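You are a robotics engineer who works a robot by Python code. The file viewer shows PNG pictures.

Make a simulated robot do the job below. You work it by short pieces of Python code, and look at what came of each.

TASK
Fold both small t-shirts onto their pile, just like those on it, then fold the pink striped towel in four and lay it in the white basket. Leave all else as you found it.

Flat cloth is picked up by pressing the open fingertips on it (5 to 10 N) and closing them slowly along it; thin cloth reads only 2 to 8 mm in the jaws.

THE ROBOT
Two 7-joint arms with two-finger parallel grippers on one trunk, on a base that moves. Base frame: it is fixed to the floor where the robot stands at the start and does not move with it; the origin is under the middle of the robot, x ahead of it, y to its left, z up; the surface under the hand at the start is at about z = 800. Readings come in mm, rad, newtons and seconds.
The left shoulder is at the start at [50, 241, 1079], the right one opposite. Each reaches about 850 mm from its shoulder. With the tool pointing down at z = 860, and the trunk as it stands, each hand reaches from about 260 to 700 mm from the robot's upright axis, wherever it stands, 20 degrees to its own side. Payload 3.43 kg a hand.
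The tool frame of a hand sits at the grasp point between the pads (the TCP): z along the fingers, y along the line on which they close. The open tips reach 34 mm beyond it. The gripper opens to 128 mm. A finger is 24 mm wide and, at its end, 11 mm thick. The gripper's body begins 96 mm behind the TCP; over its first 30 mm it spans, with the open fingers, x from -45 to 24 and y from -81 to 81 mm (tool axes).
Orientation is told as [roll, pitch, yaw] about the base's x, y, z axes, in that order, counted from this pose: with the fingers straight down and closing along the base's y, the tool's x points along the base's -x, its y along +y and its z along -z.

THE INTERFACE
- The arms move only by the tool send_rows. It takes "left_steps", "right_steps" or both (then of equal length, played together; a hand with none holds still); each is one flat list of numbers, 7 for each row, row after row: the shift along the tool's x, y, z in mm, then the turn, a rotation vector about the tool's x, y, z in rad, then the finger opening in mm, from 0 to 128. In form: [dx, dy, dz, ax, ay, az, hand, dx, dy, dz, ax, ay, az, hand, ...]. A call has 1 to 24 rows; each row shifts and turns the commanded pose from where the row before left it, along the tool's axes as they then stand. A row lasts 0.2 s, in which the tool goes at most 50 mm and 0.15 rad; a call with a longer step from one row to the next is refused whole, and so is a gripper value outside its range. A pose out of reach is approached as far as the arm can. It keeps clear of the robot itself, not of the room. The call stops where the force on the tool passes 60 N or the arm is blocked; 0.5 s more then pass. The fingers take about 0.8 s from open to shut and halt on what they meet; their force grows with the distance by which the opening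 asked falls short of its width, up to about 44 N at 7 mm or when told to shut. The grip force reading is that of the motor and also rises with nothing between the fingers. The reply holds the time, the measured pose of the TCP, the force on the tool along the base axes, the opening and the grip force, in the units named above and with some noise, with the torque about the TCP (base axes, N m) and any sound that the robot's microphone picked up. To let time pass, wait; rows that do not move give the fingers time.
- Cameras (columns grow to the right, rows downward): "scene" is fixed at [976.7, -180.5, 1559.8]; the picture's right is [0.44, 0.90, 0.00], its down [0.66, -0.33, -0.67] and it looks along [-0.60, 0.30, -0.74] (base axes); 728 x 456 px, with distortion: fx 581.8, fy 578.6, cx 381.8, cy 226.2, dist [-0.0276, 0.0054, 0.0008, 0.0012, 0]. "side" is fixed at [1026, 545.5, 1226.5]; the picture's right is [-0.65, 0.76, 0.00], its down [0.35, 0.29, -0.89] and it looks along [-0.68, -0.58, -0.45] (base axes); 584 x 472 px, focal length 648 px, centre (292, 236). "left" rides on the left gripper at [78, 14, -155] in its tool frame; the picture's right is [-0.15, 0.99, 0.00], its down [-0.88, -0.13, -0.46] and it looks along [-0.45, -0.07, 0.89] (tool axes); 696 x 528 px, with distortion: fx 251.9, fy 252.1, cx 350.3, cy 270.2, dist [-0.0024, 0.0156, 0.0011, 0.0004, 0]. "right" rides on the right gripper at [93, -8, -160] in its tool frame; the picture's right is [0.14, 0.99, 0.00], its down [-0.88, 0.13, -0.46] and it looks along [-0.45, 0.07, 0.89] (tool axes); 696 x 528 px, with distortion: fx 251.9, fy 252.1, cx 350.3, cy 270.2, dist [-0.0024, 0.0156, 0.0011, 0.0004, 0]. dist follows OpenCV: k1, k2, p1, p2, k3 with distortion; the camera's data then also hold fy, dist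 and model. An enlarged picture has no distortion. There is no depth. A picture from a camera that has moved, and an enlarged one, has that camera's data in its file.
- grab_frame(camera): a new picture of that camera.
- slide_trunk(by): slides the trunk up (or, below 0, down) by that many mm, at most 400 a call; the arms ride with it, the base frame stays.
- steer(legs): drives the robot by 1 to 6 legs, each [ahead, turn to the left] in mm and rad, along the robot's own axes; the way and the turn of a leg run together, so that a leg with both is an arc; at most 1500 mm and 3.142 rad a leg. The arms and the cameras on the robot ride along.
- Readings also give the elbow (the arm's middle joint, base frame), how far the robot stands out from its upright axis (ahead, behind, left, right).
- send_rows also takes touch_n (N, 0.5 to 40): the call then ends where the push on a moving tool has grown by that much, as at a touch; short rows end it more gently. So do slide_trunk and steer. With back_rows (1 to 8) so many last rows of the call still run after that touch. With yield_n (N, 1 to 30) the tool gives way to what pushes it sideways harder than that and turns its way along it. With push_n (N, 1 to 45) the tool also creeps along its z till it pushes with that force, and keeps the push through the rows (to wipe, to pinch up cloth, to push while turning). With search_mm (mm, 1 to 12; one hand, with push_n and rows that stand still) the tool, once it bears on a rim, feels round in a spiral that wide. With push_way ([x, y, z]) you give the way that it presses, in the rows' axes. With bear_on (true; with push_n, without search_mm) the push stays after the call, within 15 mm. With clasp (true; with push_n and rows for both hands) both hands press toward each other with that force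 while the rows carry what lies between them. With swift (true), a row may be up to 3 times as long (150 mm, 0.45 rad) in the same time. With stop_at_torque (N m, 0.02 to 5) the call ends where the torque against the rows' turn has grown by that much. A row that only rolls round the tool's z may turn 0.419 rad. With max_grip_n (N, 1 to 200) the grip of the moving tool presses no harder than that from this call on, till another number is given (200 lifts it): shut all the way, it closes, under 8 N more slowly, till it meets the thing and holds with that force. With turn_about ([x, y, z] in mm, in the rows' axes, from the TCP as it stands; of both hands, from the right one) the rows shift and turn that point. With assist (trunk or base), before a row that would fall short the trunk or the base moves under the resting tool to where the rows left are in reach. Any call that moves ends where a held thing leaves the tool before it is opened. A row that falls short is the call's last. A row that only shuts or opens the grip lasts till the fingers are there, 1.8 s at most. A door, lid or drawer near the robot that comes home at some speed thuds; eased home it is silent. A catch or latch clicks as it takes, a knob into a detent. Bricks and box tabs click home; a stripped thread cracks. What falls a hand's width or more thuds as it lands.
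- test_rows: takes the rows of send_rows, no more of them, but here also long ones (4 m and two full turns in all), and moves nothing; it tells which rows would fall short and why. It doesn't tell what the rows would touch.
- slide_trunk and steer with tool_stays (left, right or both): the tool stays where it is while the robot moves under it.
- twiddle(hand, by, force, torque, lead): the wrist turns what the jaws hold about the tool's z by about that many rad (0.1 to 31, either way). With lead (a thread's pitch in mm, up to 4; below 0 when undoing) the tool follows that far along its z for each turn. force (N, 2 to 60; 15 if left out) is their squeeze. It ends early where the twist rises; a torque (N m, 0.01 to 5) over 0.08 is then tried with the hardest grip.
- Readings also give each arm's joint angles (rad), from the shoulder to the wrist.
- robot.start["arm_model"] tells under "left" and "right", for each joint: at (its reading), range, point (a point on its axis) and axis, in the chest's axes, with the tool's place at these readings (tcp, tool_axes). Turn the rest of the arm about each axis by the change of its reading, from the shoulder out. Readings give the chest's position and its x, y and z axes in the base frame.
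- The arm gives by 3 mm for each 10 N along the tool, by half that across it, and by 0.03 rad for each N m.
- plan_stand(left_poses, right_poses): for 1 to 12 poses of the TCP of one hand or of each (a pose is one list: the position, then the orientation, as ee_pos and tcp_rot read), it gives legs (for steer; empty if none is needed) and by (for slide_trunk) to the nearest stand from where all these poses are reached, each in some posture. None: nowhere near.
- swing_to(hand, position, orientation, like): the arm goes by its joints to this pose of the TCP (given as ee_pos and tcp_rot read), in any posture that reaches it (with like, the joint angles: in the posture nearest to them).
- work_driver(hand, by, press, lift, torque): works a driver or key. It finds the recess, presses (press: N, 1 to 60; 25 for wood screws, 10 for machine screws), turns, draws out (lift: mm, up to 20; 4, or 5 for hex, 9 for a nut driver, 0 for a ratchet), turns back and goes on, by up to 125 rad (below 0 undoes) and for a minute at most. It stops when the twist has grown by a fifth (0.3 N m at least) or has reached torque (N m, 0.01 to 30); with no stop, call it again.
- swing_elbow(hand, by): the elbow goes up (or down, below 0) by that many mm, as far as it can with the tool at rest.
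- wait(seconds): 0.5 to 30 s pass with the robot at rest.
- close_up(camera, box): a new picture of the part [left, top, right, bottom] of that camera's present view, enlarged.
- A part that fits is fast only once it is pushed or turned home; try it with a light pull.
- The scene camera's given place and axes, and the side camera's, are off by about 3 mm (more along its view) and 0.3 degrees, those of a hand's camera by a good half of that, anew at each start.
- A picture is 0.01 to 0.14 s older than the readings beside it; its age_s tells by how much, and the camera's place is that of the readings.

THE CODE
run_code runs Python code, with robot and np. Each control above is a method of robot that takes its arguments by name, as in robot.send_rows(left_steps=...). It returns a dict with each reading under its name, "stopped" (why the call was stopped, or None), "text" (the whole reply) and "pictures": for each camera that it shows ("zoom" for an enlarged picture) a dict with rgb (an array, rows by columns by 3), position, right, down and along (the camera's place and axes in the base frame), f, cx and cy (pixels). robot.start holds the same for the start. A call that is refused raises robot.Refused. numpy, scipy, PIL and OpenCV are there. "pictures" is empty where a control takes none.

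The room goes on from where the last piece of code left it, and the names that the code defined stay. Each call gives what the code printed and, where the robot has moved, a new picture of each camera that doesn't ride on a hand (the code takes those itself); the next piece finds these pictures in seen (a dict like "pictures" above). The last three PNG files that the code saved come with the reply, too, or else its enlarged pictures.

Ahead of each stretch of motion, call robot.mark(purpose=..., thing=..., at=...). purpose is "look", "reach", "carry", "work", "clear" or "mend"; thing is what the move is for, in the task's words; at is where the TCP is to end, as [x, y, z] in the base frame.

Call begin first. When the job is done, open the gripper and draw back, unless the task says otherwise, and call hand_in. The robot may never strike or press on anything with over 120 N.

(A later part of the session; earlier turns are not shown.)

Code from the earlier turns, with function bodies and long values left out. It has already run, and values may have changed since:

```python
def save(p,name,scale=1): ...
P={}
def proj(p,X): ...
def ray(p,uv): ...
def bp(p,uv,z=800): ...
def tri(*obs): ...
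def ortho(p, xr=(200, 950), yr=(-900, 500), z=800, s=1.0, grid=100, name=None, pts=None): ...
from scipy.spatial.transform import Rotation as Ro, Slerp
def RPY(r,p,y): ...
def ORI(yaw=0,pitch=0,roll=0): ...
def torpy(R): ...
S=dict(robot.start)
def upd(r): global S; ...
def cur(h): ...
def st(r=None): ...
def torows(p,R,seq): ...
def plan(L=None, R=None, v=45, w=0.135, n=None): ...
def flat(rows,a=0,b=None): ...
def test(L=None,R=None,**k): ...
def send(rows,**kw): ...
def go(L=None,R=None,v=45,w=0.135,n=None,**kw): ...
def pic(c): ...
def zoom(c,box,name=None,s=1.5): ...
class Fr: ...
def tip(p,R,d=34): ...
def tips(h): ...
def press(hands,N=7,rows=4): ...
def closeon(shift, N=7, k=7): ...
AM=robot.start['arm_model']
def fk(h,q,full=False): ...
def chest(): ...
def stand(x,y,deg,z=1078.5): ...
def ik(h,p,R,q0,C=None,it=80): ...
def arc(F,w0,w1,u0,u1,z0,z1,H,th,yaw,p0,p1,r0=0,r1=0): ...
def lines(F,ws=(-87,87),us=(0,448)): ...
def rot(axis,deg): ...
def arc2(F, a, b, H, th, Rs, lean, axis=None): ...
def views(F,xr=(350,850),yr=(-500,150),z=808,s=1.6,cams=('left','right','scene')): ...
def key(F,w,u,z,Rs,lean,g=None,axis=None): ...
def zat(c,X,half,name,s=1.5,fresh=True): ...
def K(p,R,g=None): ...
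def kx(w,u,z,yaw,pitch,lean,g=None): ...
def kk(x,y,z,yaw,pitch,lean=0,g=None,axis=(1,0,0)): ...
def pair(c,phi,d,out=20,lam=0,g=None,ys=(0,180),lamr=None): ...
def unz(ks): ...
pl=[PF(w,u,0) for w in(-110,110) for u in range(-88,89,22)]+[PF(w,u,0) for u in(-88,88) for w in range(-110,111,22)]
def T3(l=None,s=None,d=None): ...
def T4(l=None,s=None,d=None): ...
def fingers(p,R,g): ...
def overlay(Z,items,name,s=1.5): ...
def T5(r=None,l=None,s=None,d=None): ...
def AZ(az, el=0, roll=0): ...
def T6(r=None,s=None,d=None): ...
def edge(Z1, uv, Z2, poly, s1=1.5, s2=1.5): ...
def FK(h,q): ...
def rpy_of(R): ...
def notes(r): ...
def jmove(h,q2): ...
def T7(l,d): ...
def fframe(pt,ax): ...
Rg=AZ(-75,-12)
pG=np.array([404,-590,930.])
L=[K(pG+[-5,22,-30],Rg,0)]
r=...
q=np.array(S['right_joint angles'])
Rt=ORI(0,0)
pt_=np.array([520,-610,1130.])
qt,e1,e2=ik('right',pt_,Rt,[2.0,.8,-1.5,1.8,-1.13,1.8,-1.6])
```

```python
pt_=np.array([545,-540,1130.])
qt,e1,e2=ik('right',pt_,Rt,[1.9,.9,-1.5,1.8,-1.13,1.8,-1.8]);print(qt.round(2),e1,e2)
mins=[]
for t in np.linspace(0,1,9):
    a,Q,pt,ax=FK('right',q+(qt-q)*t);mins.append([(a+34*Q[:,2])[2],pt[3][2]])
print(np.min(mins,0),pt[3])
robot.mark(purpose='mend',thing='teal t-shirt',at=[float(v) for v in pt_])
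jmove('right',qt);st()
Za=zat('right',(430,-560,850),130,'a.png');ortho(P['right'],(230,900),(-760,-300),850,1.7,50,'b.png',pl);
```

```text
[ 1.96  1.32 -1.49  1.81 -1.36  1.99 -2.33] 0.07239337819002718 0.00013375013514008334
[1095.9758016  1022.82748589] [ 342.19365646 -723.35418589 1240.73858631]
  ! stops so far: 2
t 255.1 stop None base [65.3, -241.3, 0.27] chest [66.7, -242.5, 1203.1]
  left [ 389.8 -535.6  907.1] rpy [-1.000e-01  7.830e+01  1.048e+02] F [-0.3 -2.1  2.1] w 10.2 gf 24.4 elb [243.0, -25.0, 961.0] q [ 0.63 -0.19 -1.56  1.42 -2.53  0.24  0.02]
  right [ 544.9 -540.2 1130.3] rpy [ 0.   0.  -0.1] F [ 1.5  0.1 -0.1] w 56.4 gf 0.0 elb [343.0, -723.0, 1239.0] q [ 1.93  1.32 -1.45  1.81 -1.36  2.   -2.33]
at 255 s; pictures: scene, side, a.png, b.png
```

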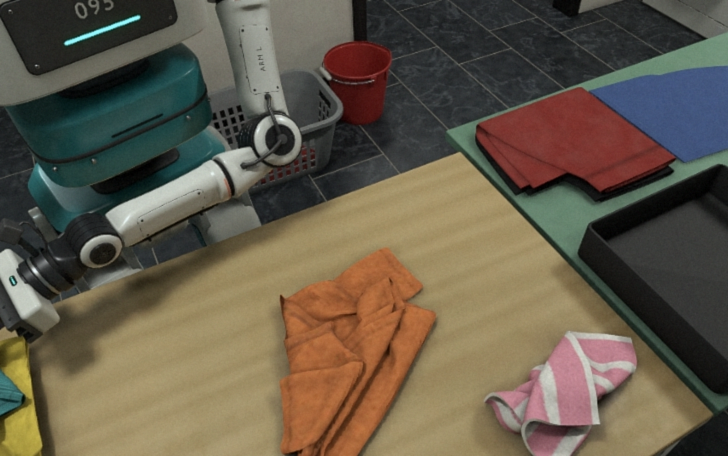

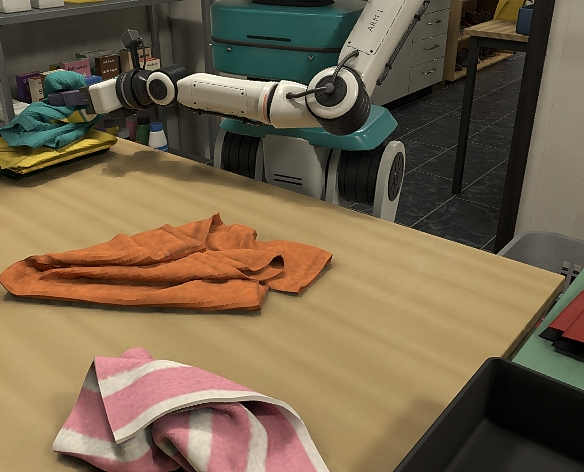

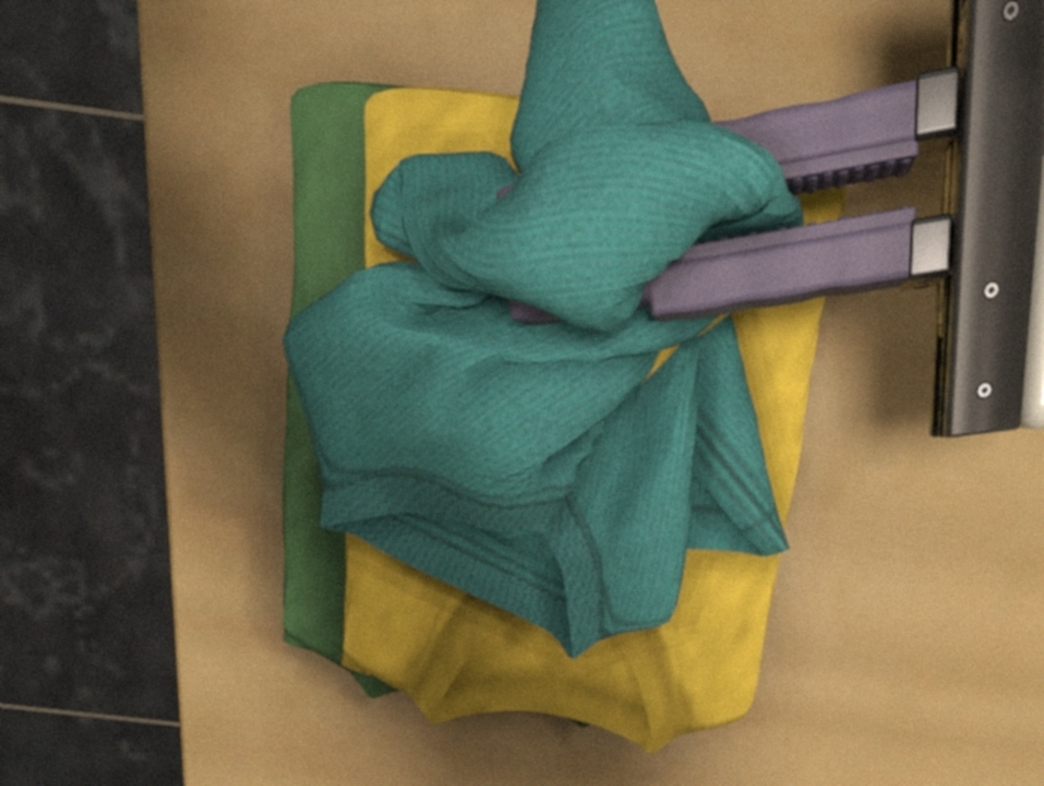

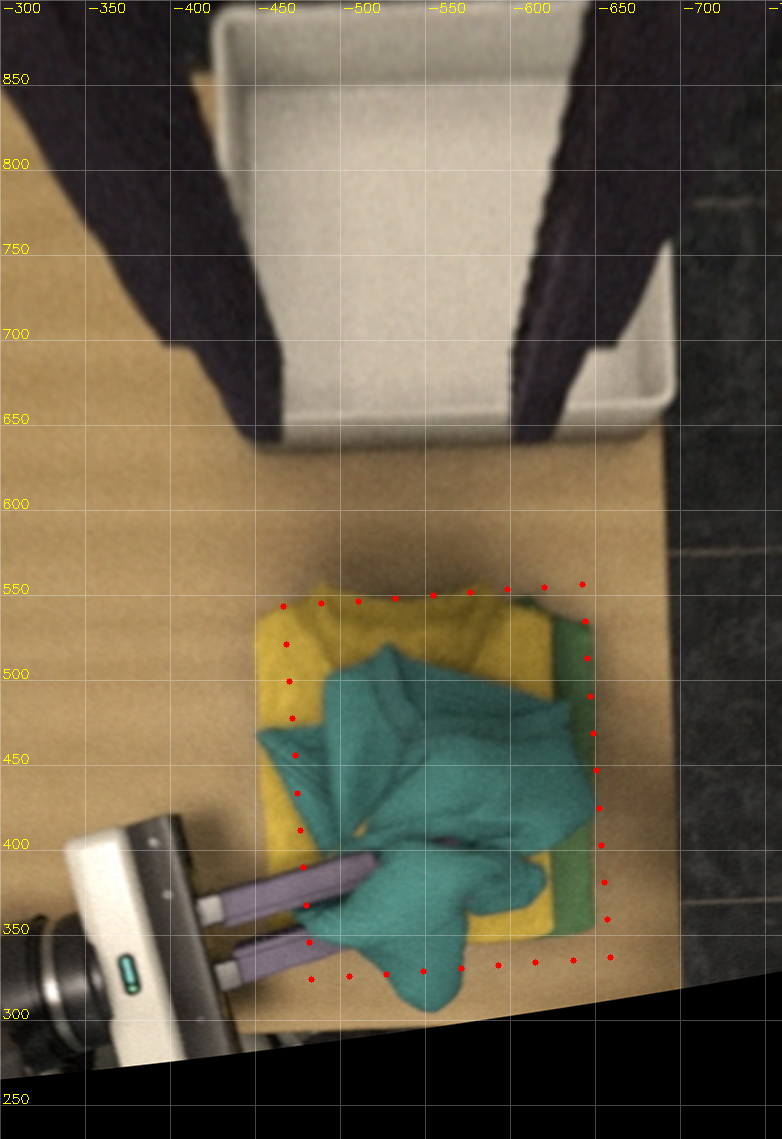

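```python
p0=tips('left');Rg=cur('left')[1]
L=[K(p0+[0,-15,0],Rg,70),K(p0+[0,20,25],Rg,70),K((420,-450,975),AZ(-80,-25),60),K((470,-340,1010),AZ(-80,-55),50)]
r=test(L,None,n=[4,2,0,0])
if 'every row' in r['text']:
    robot.mark(purpose='clear',thing='teal t-shirt',at=[float(v) for v in L[-1][0]])
    r=go(L,None,n=[4,2,0,0],max_grip_n=200);notes(r);st()
    Za=zat('right',(430,-560,850),130,'a.png');Zb=zat('left',(430,-560,850),130,'b.png');Zd=zoom('side',[0,50,150,171],'c.png')
```

```text
13 rows; every row is in reach
  ! left joints allow a turn about the tool's z of: [2.793, -3.142]
  ! stops so far: 2
t 258.1 stop None base [65.3, -241.3, 0.27] chest [66.9, -242.4, 1202.3]
  left [ 467.5 -320.6 1038.5] rpy [  0.5  34.8 100.3] F [-2.   0.3 -0.3] w 50.2 gf 0.1 elb [348.0, 92.0, 1179.0] q [ 1.48  0.08 -1.39  1.67 -1.58  1.15 -0.1 ]
  right [ 545.1 -540.  1129.9] rpy [0. 0. 0.] F [-0.7 -0.6 -0.5] w 56.4 gf 0.1 elb [343.0, -723.0, 1238.0] q [ 1.93  1.32 -1.45  1.81 -1.36  2.   -2.33]
at 258 s; pictures: scene, side, a.png, b.png, c.png
```

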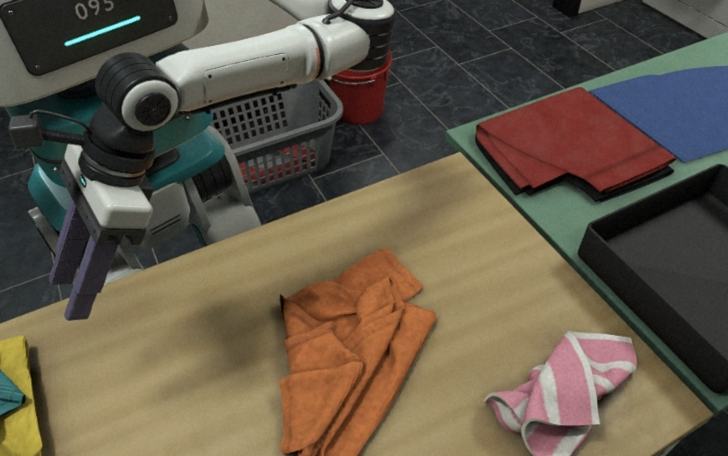

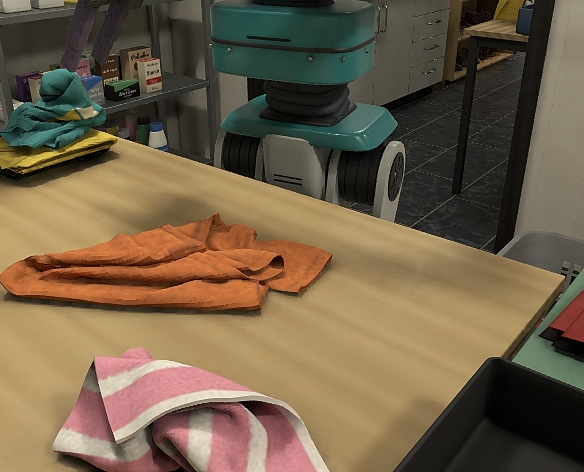

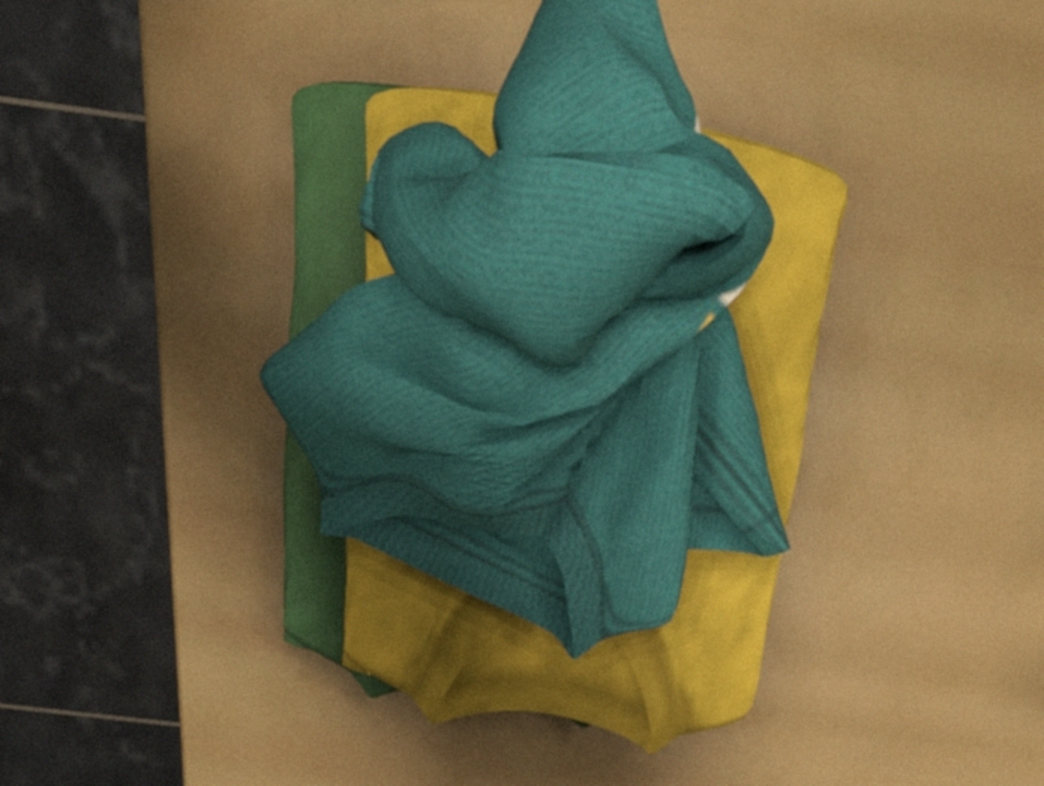

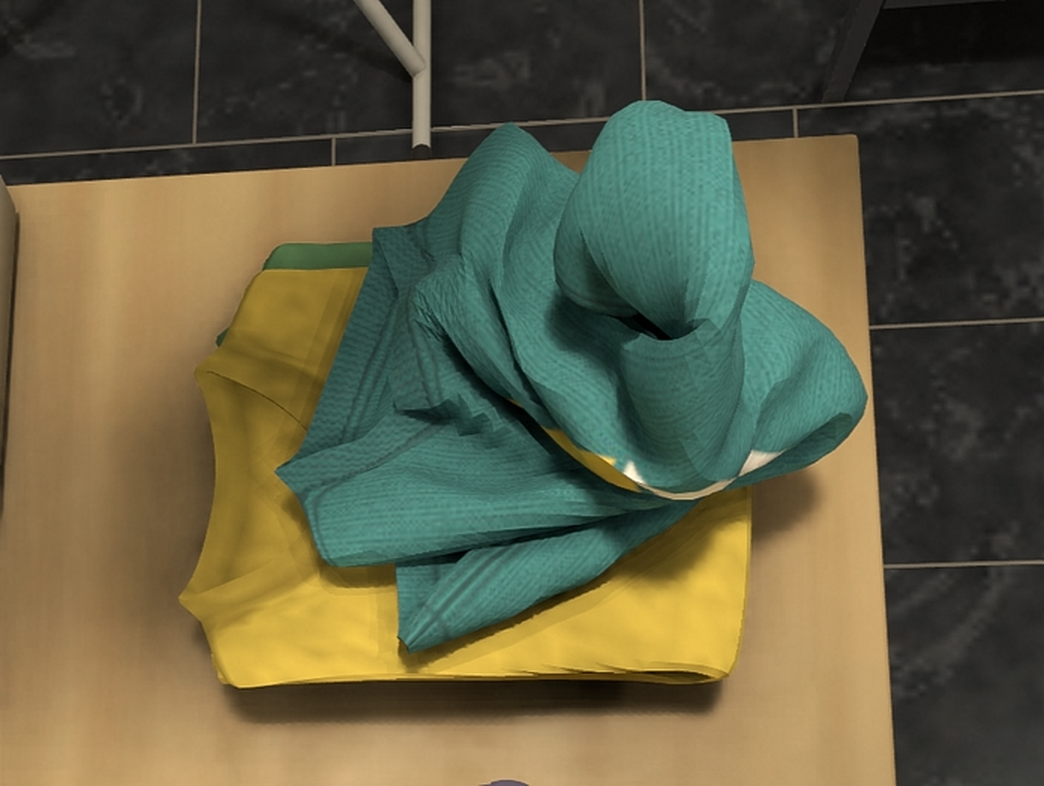

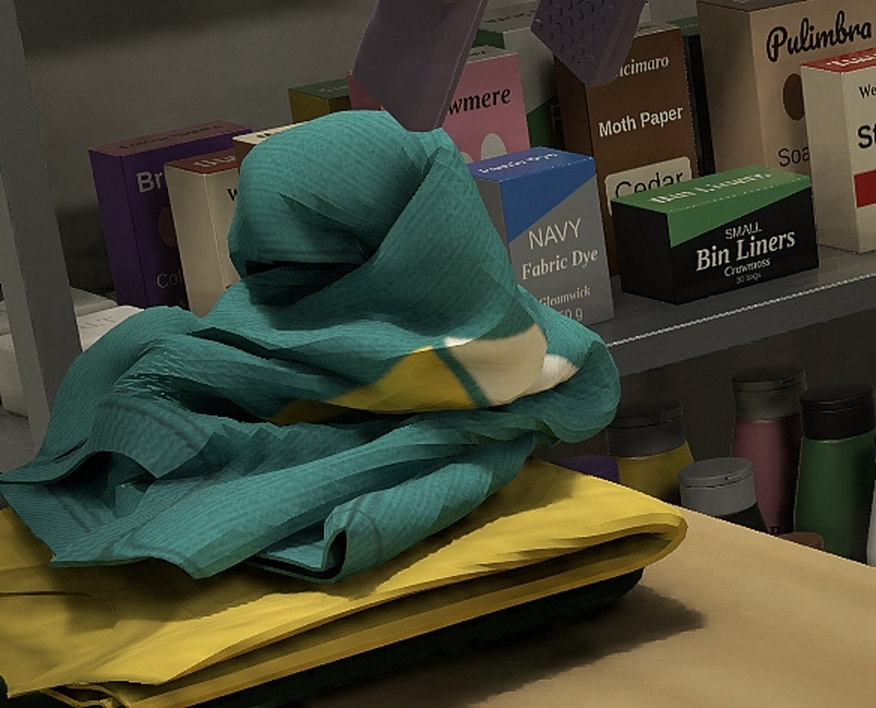

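```python
Zc=zoom('scene',[200,240,500,456],'a.png',2);Zd=zoom('side',[150,180,350,342],'b.png',2);Ze=zoom('side',[0,180,200,342],'c.png',2)
```

```text
at 258 s; pictures: a.png, b.png, c.png
```

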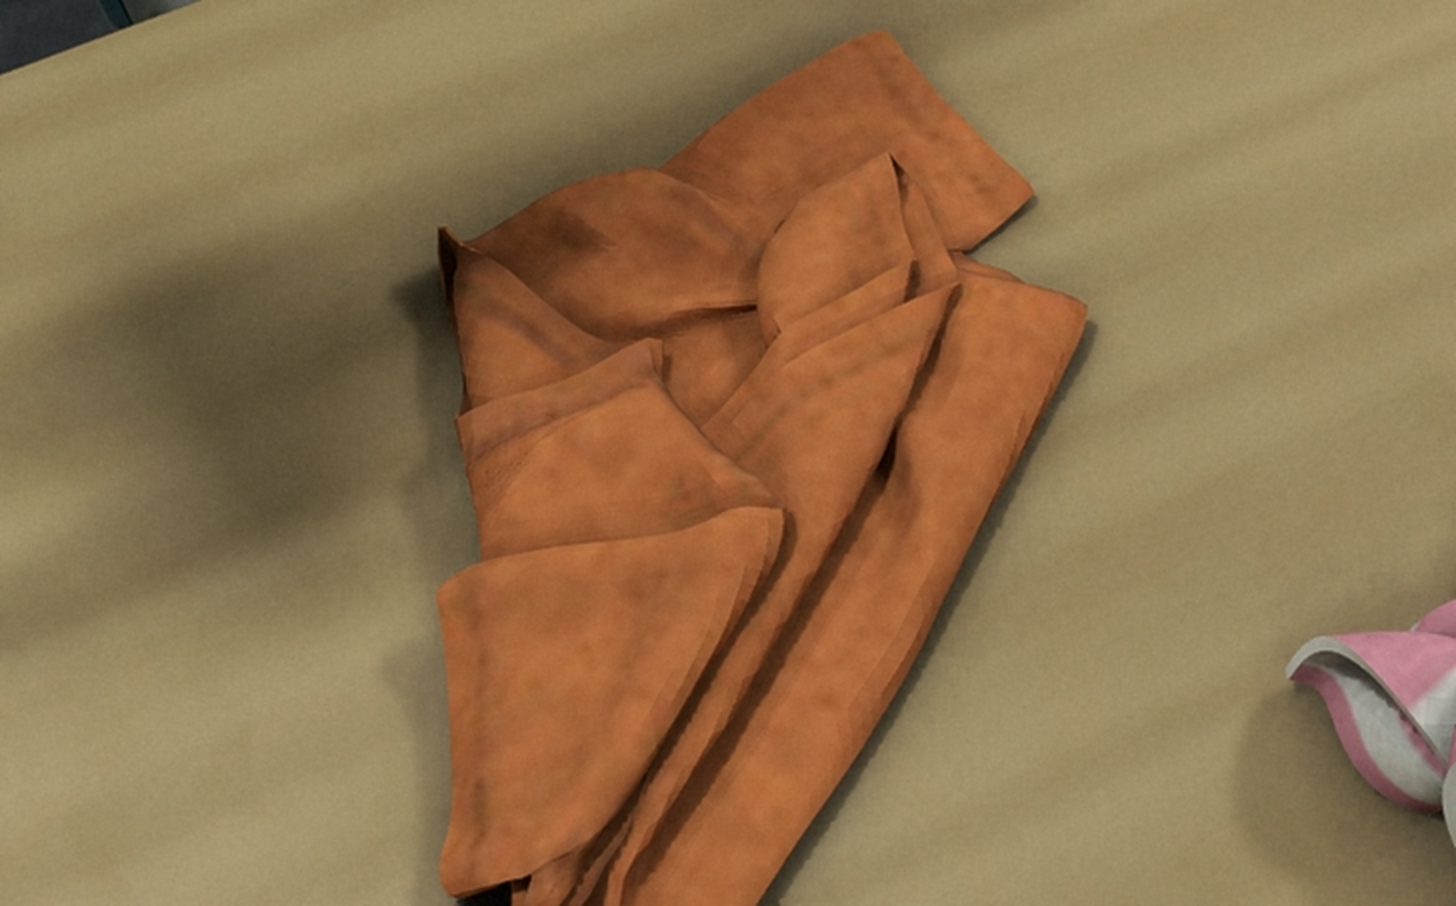

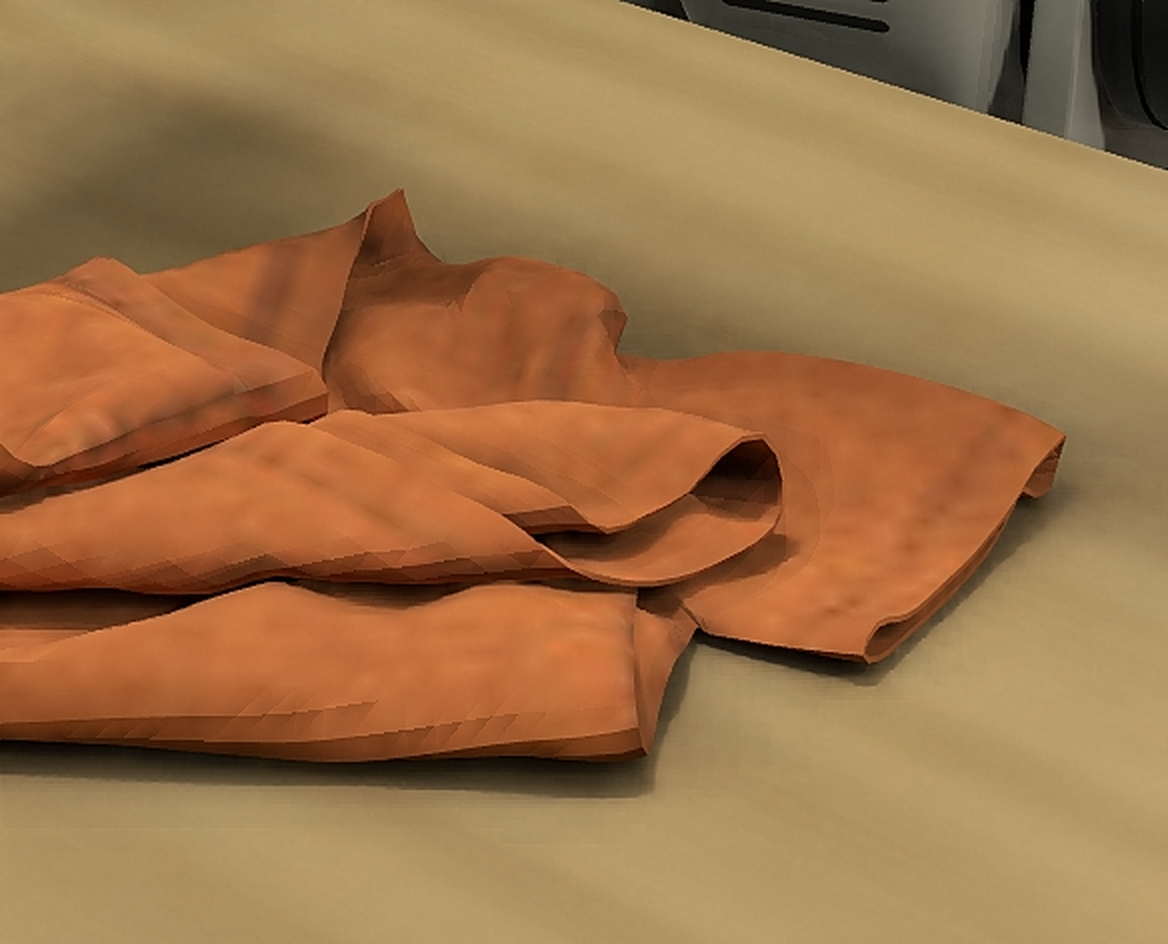

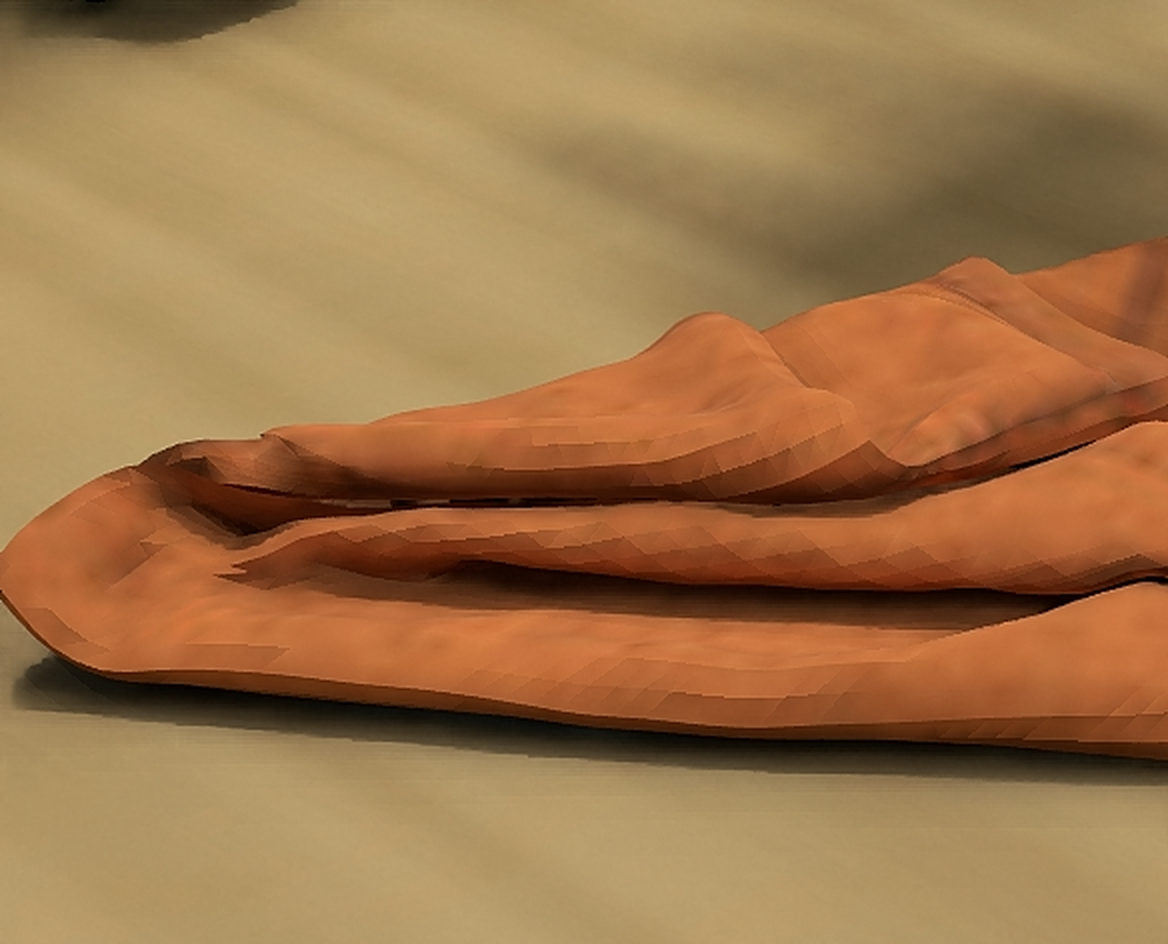

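```python
def T8(s,d=None,e=None):
    o=[(Zc,np.array(s)/2)]
    if d:o.append((Zd,np.array(d)/2))
    if e:o.append((Ze,np.array(e)/2))
    return tri(*o)
print('R collar tip',T8((442,228),(402,190)))
print('R collar base',T8((470,247),(440,262)))
print('R sh mid',T8((560,190),(510,257)),T8((640,168),(600,285)),T8((730,220),(625,318)))
print('R sleeve tip',T8((882,32),(1063,437)),'cuff low',T8((1034,195),(870,660)))
print('L collar tip',T8((661,341),(325,390)))
print('L collar base',T8((664,388),(240,395)))
print('L sh',T8((700,430),(150,420)),T8((778,505),None,(915,465)),T8((780,512),None,(850,400)))
print('L sleeve tip',T8((440,590),None,(710,315)),'cuff low',T8((448,893),None,(265,432)))
print('hem corner',T8((890,155),(765,440)),'hem',T8((912,262),(610,532)),T8((955,288),(640,585)))
print('ridge',T8((780,360),(285,422)),T8((780,335),(345,410)))
print('side fold',T8((1087,305),(645,755)))
```

```text
R collar tip (array([442.6, -88.6, 830.6]), [3.1, 3.1])
R collar base (array([440.7, -79.4, 812.1]), [2.1, 2.1])
R sh mid (array([447.5, -44. , 829.6]), [5.2, 5.2]) (array([450.6, -13. , 831.8]), [3.3, 3.3]) (array([478.2,  11.5, 834.3]), [6.4, 6.4])
R sleeve tip (array([422.2, 102.9, 820.2]), [3.2, 3.2]) cuff low (array([513.7, 122.2, 811.9]), [2.3, 2.3])
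L collar tip (array([519.4, -34.2, 824. ]), [3.1, 3.1])
L collar base (array([539.2, -41.3, 827.7]), [2.3, 2.3])
L sh (array([565.6, -38.6, 834.2]), [3.8, 3.8]) (array([605.5, -27.6, 842.2]), [1.7, 1.7]) (array([617.1, -31.9, 860.6]), [1.3, 1.3])
L sleeve tip (array([ 578.1, -137.7,  830.5]), [1.4, 1.4]) cuff low (array([ 673.1, -169.1,  828.2]), [2.2, 2.2])
hem corner (array([489.3,  72.6, 836.3]), [2.8, 2.8]) hem (array([528.3,  62. , 825.7]), [1.6, 1.6]) (array([537.3,  75.1, 818.9]), [2.1, 2.1])
ridge (array([556.9,  -4.1, 842.1]), [3.6, 3.6]) (array([545.6,   1. , 841.2]), [2.3, 2.3])
side fold (array([570. , 113.2, 814.7]), [4.3, 4.3])
at 258 s; pictures: none, as the robot has not moved
```

```python
def forecast(rows):
    for h,rr in rows.items():
        p,R=cur(h);q=np.array(S[h+'_joint angles'],float);rg=np.array(AM[h]['range']);low=(9e9,);mg=(9,)
        for i,r in enumerate(rr):
            p=p+R@np.array(r[:3]);R=R@Ro.from_rotvec(r[3:6]).as_matrix();q,e1,e2=ik(h,p,R,q,it=25)
            e=FK(h,q)[2][3]
            if e[2]<low[0]:low=(e[2],i,e.round())
            m=np.minimum(q-rg[:,0],rg[:,1]-q)
            if m.min()<mg[0]:mg=(round(m.min(),2),'j%d'%(m.argmin()+1),i)
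        print('  ',h,'lowest elbow',low[1:],'limit margin',mg,'q end',q.round(2))
def chk(L=None,R=None,**k):
    r=test(L,R,**k);forecast(plan(L,R,**k));return 'every row' in r['text']
RLg=rot((1,0,0),-30)@ORI(185,15);RRg=rot((1,0,0),22)@ORI(-90,0)
print(RLg.round(2),RRg.round(2))
pLg=np.array([592,-46,826.]);pRg=np.array([453,-16,812.])
L=[K((560,-150,1000),rot((1,0,0),-32)@ORI(140,8),44),K(pLg-RLg[:,2]*70,RLg,40)]
Rr=[K((490,-300,1010),rot((1,0,0),10)@ORI(-45,0),48),K(pRg-RRg[:,2]*75,RRg,42)]
chk(L+[K(pLg,RLg,40)],Rr+[K(pRg,RRg,42)])
```

```text
[[ 0.96  0.09  0.26]
 [ 0.2  -0.86 -0.46]
 [ 0.18  0.5  -0.85]] [[-0.    1.    0.  ]
 [ 0.93  0.    0.37]
 [ 0.37  0.   -0.93]]
15 rows; every row is in reach
   left lowest elbow (14, array([ 257.,  213., 1103.])) limit margin (np.float64(0.57), 'j2', 0) q end [ 1.19  0.56 -1.44  1.36 -1.54  0.96  0.56]
   right lowest elbow (14, array([ 478., -407., 1136.])) limit margin (np.float64(0.08), 'j6', 0) q end [ 1.37  0.15 -1.78  1.56 -1.84  0.96  0.18]
at 258 s; pictures: scene, side
```

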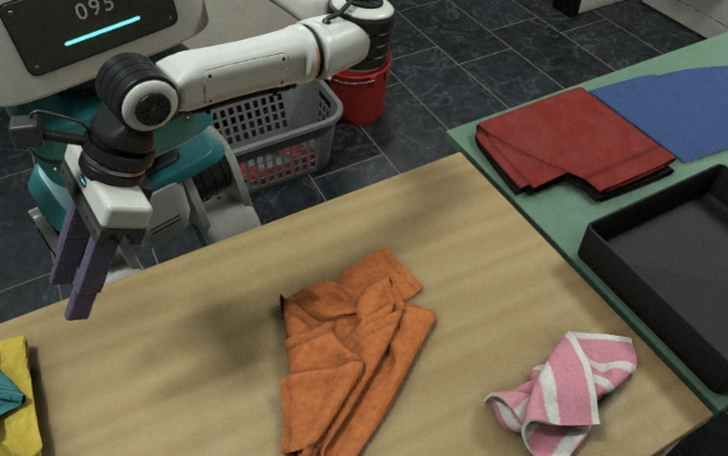

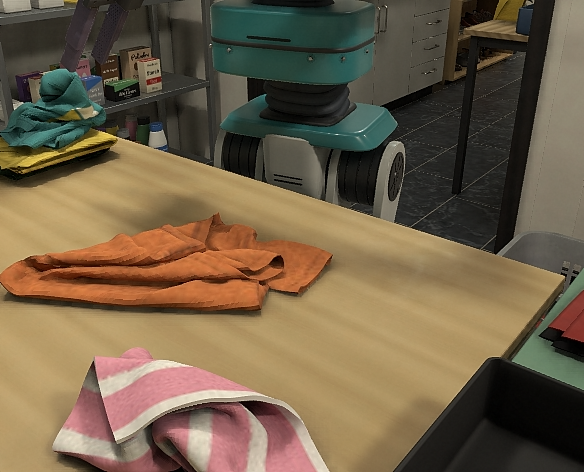

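```python
robot.mark(purpose='reach',thing='orange t-shirt',at=[float(v) for v in tip(pLg,RLg)])
r=go(L,Rr);notes(r);st()
Za=zat('left',pLg,100,None);Zb=zat('right',pRg,100,None)
overlay(Za,[(pLg,RLg,40)],'a.png');overlay(Zb,[(pRg,RRg,42)],'b.png')
```

```text
! left joints allow a turn about the tool's z of: [3.491, -2.443]
  ! right joints allow a turn about the tool's z of: [2.793, -3.142]
  ! stops so far: 2
t 261.5 stop None base [65.3, -241.3, 0.27] chest [66.9, -242.3, 1202.9]
  left [566.1   1.7 914.9] rpy [  30.2   10.9 -168.2] F [-2.5  1.7  1.9] w 39.9 gf 0.1 elb [235.0, 244.0, 1133.0] q [ 1.28  0.69 -1.41  1.5  -1.48  1.05  0.59]
  right [452.5 -56.8 912.6] rpy [ -0.1  21.9 -89.8] F [-0.4 -3.5 -0.3] w 42.2 gf 0.0 elb [488.0, -439.0, 1184.0] q [ 1.52  0.26 -1.74  1.74 -1.73  1.02  0.21]
at 262 s; pictures: scene, side, a.png, b.png
```

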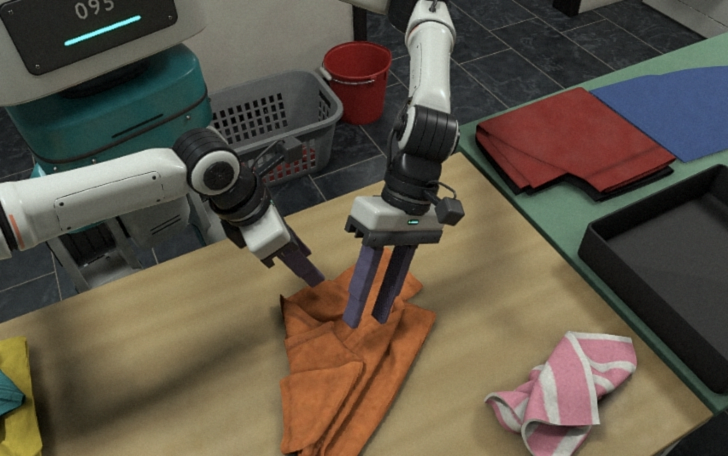

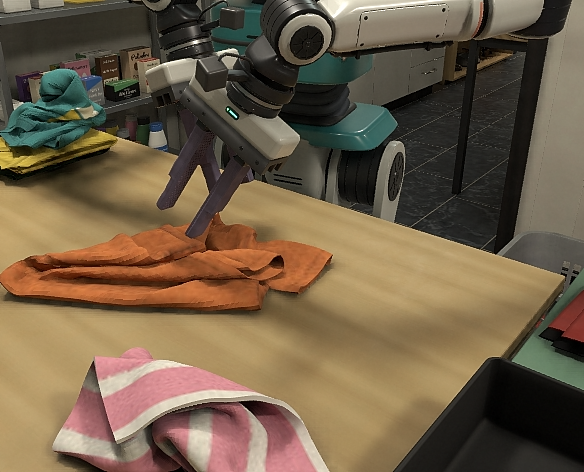

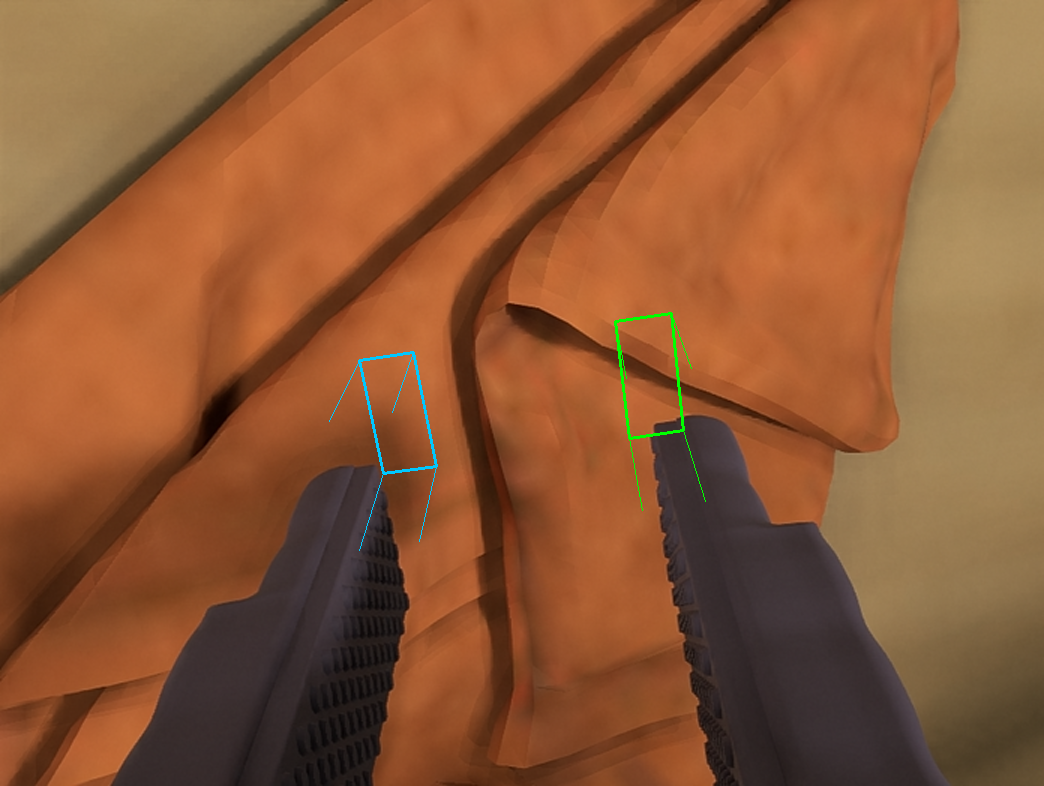

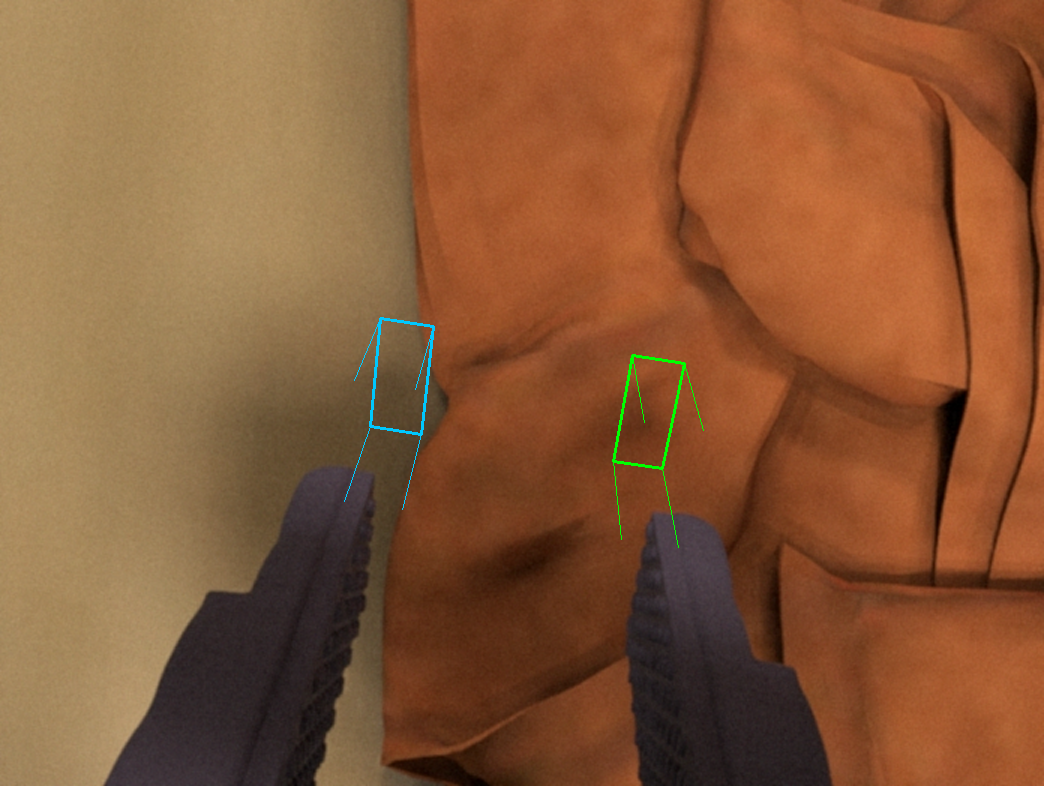

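```python
pLg=np.array([578,-48,825.]);pRg=np.array([446,-24,810.])
L=[K(pLg-RLg[:,2]*30,RLg,40),K(pLg,RLg,40)];Rr=[K(pRg-RRg[:,2]*30,RRg,44),K(pRg,RRg,44)]
if chk(L,Rr,v=[30,15]):
    r=go(L,Rr,v=[30,15]);notes(r)
    if not r['stopped']:
        r=go([K(pLg+[0,-5,1],RLg,0)]*2,[K(pRg+[6,0,0],RRg,0)]*2,n=[5,3]);notes(r)
    st();zat('left',pLg,100,'a.png');zat('right',pRg,100,'b.png')
```

```text
4 rows; every row is in reach
   left lowest elbow (3, array([ 250.,  222., 1105.])) limit margin (np.float64(0.99), 'j6', 0) q end [ 1.19  0.6  -1.46  1.43 -1.56  0.94  0.61]
   right lowest elbow (3, array([ 480., -412., 1144.])) limit margin (np.float64(0.57), 'j2', 3) q end [ 1.4   0.16 -1.82  1.61 -1.85  0.92  0.23]
  ! left joints allow a turn about the tool's z of: [3.491, -2.269]
  ! right joints allow a turn about the tool's z of: [3.491, -3.316]
  ! stops so far: 2
  ! left joints allow a turn about the tool's z of: [3.491, -2.269]
  ! right joints allow a turn about the tool's z of: [3.491, -3.142]
  ! stops so far: 2
t 264.6 stop None base [65.3, -241.3, 0.27] chest [66.7, -242.5, 1202.9]
  left [569.2 -37.1 854.8] rpy [  30.5   10.4 -168.2] F [-3.2  2.5  0.3] w 2.3 gf 43.8 elb [251.0, 219.0, 1104.0] q [ 1.18  0.59 -1.46  1.44 -1.56  0.94  0.62]
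  right [451.5 -37.  842.3] rpy [ -0.1  22.1 -90.2] F [-1.4 -3.4  0.5] w 3.3 gf 32.8 elb [480.0, -414.0, 1142.0] q [ 1.39  0.17 -1.81  1.59 -1.84  0.93  0.2 ]
at 265 s; pictures: scene, side, a.png, b.png
```

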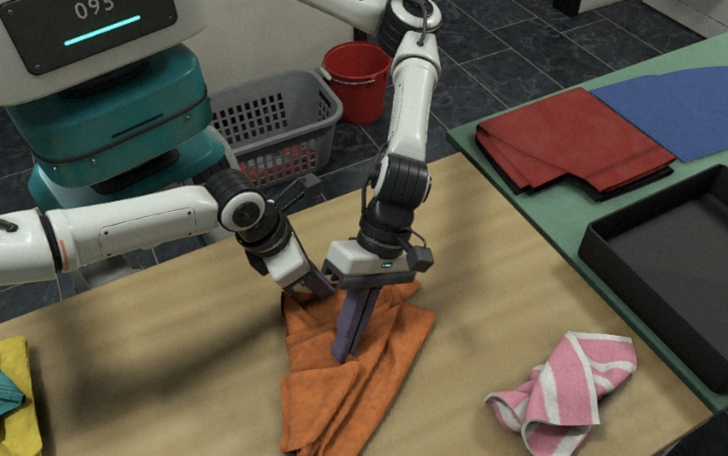

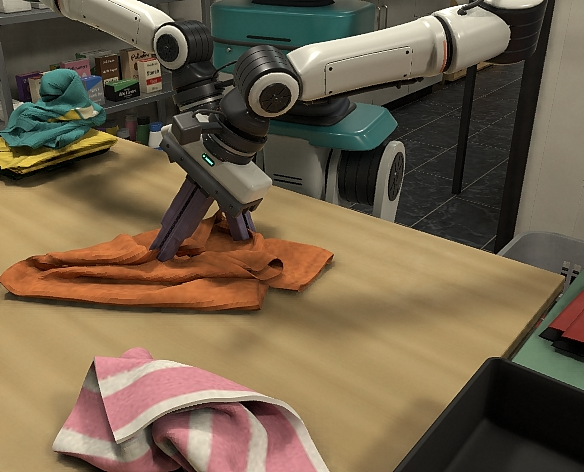

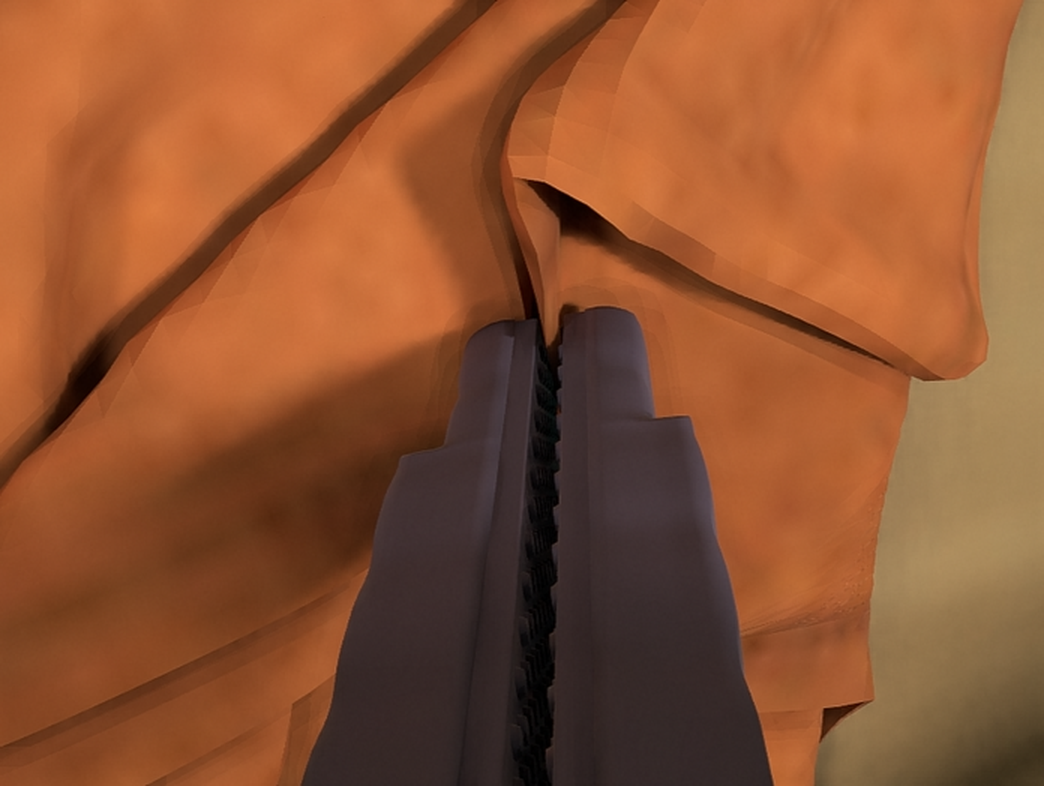

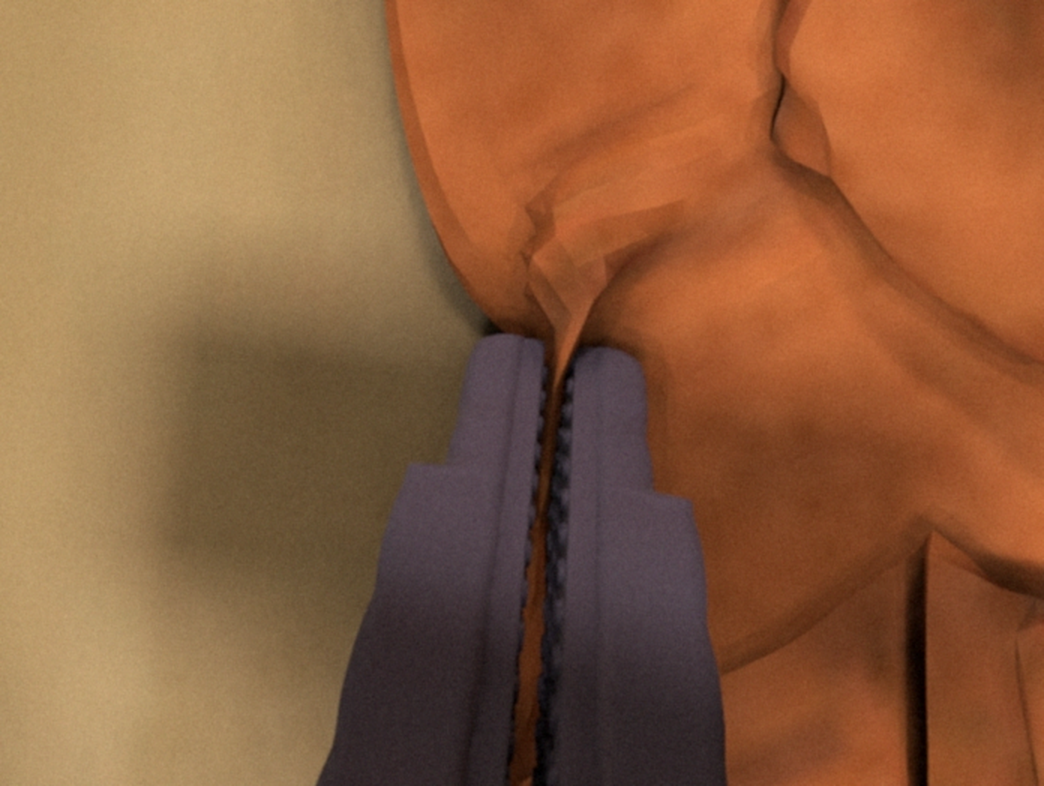

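```python
zat('side',tips('left'),28,'a.png');zat('scene',tips('left'),24,'b.png');zat('left',tips('left'),35,'c.png');
```

```text
at 265 s; pictures: a.png, b.png, c.png
```

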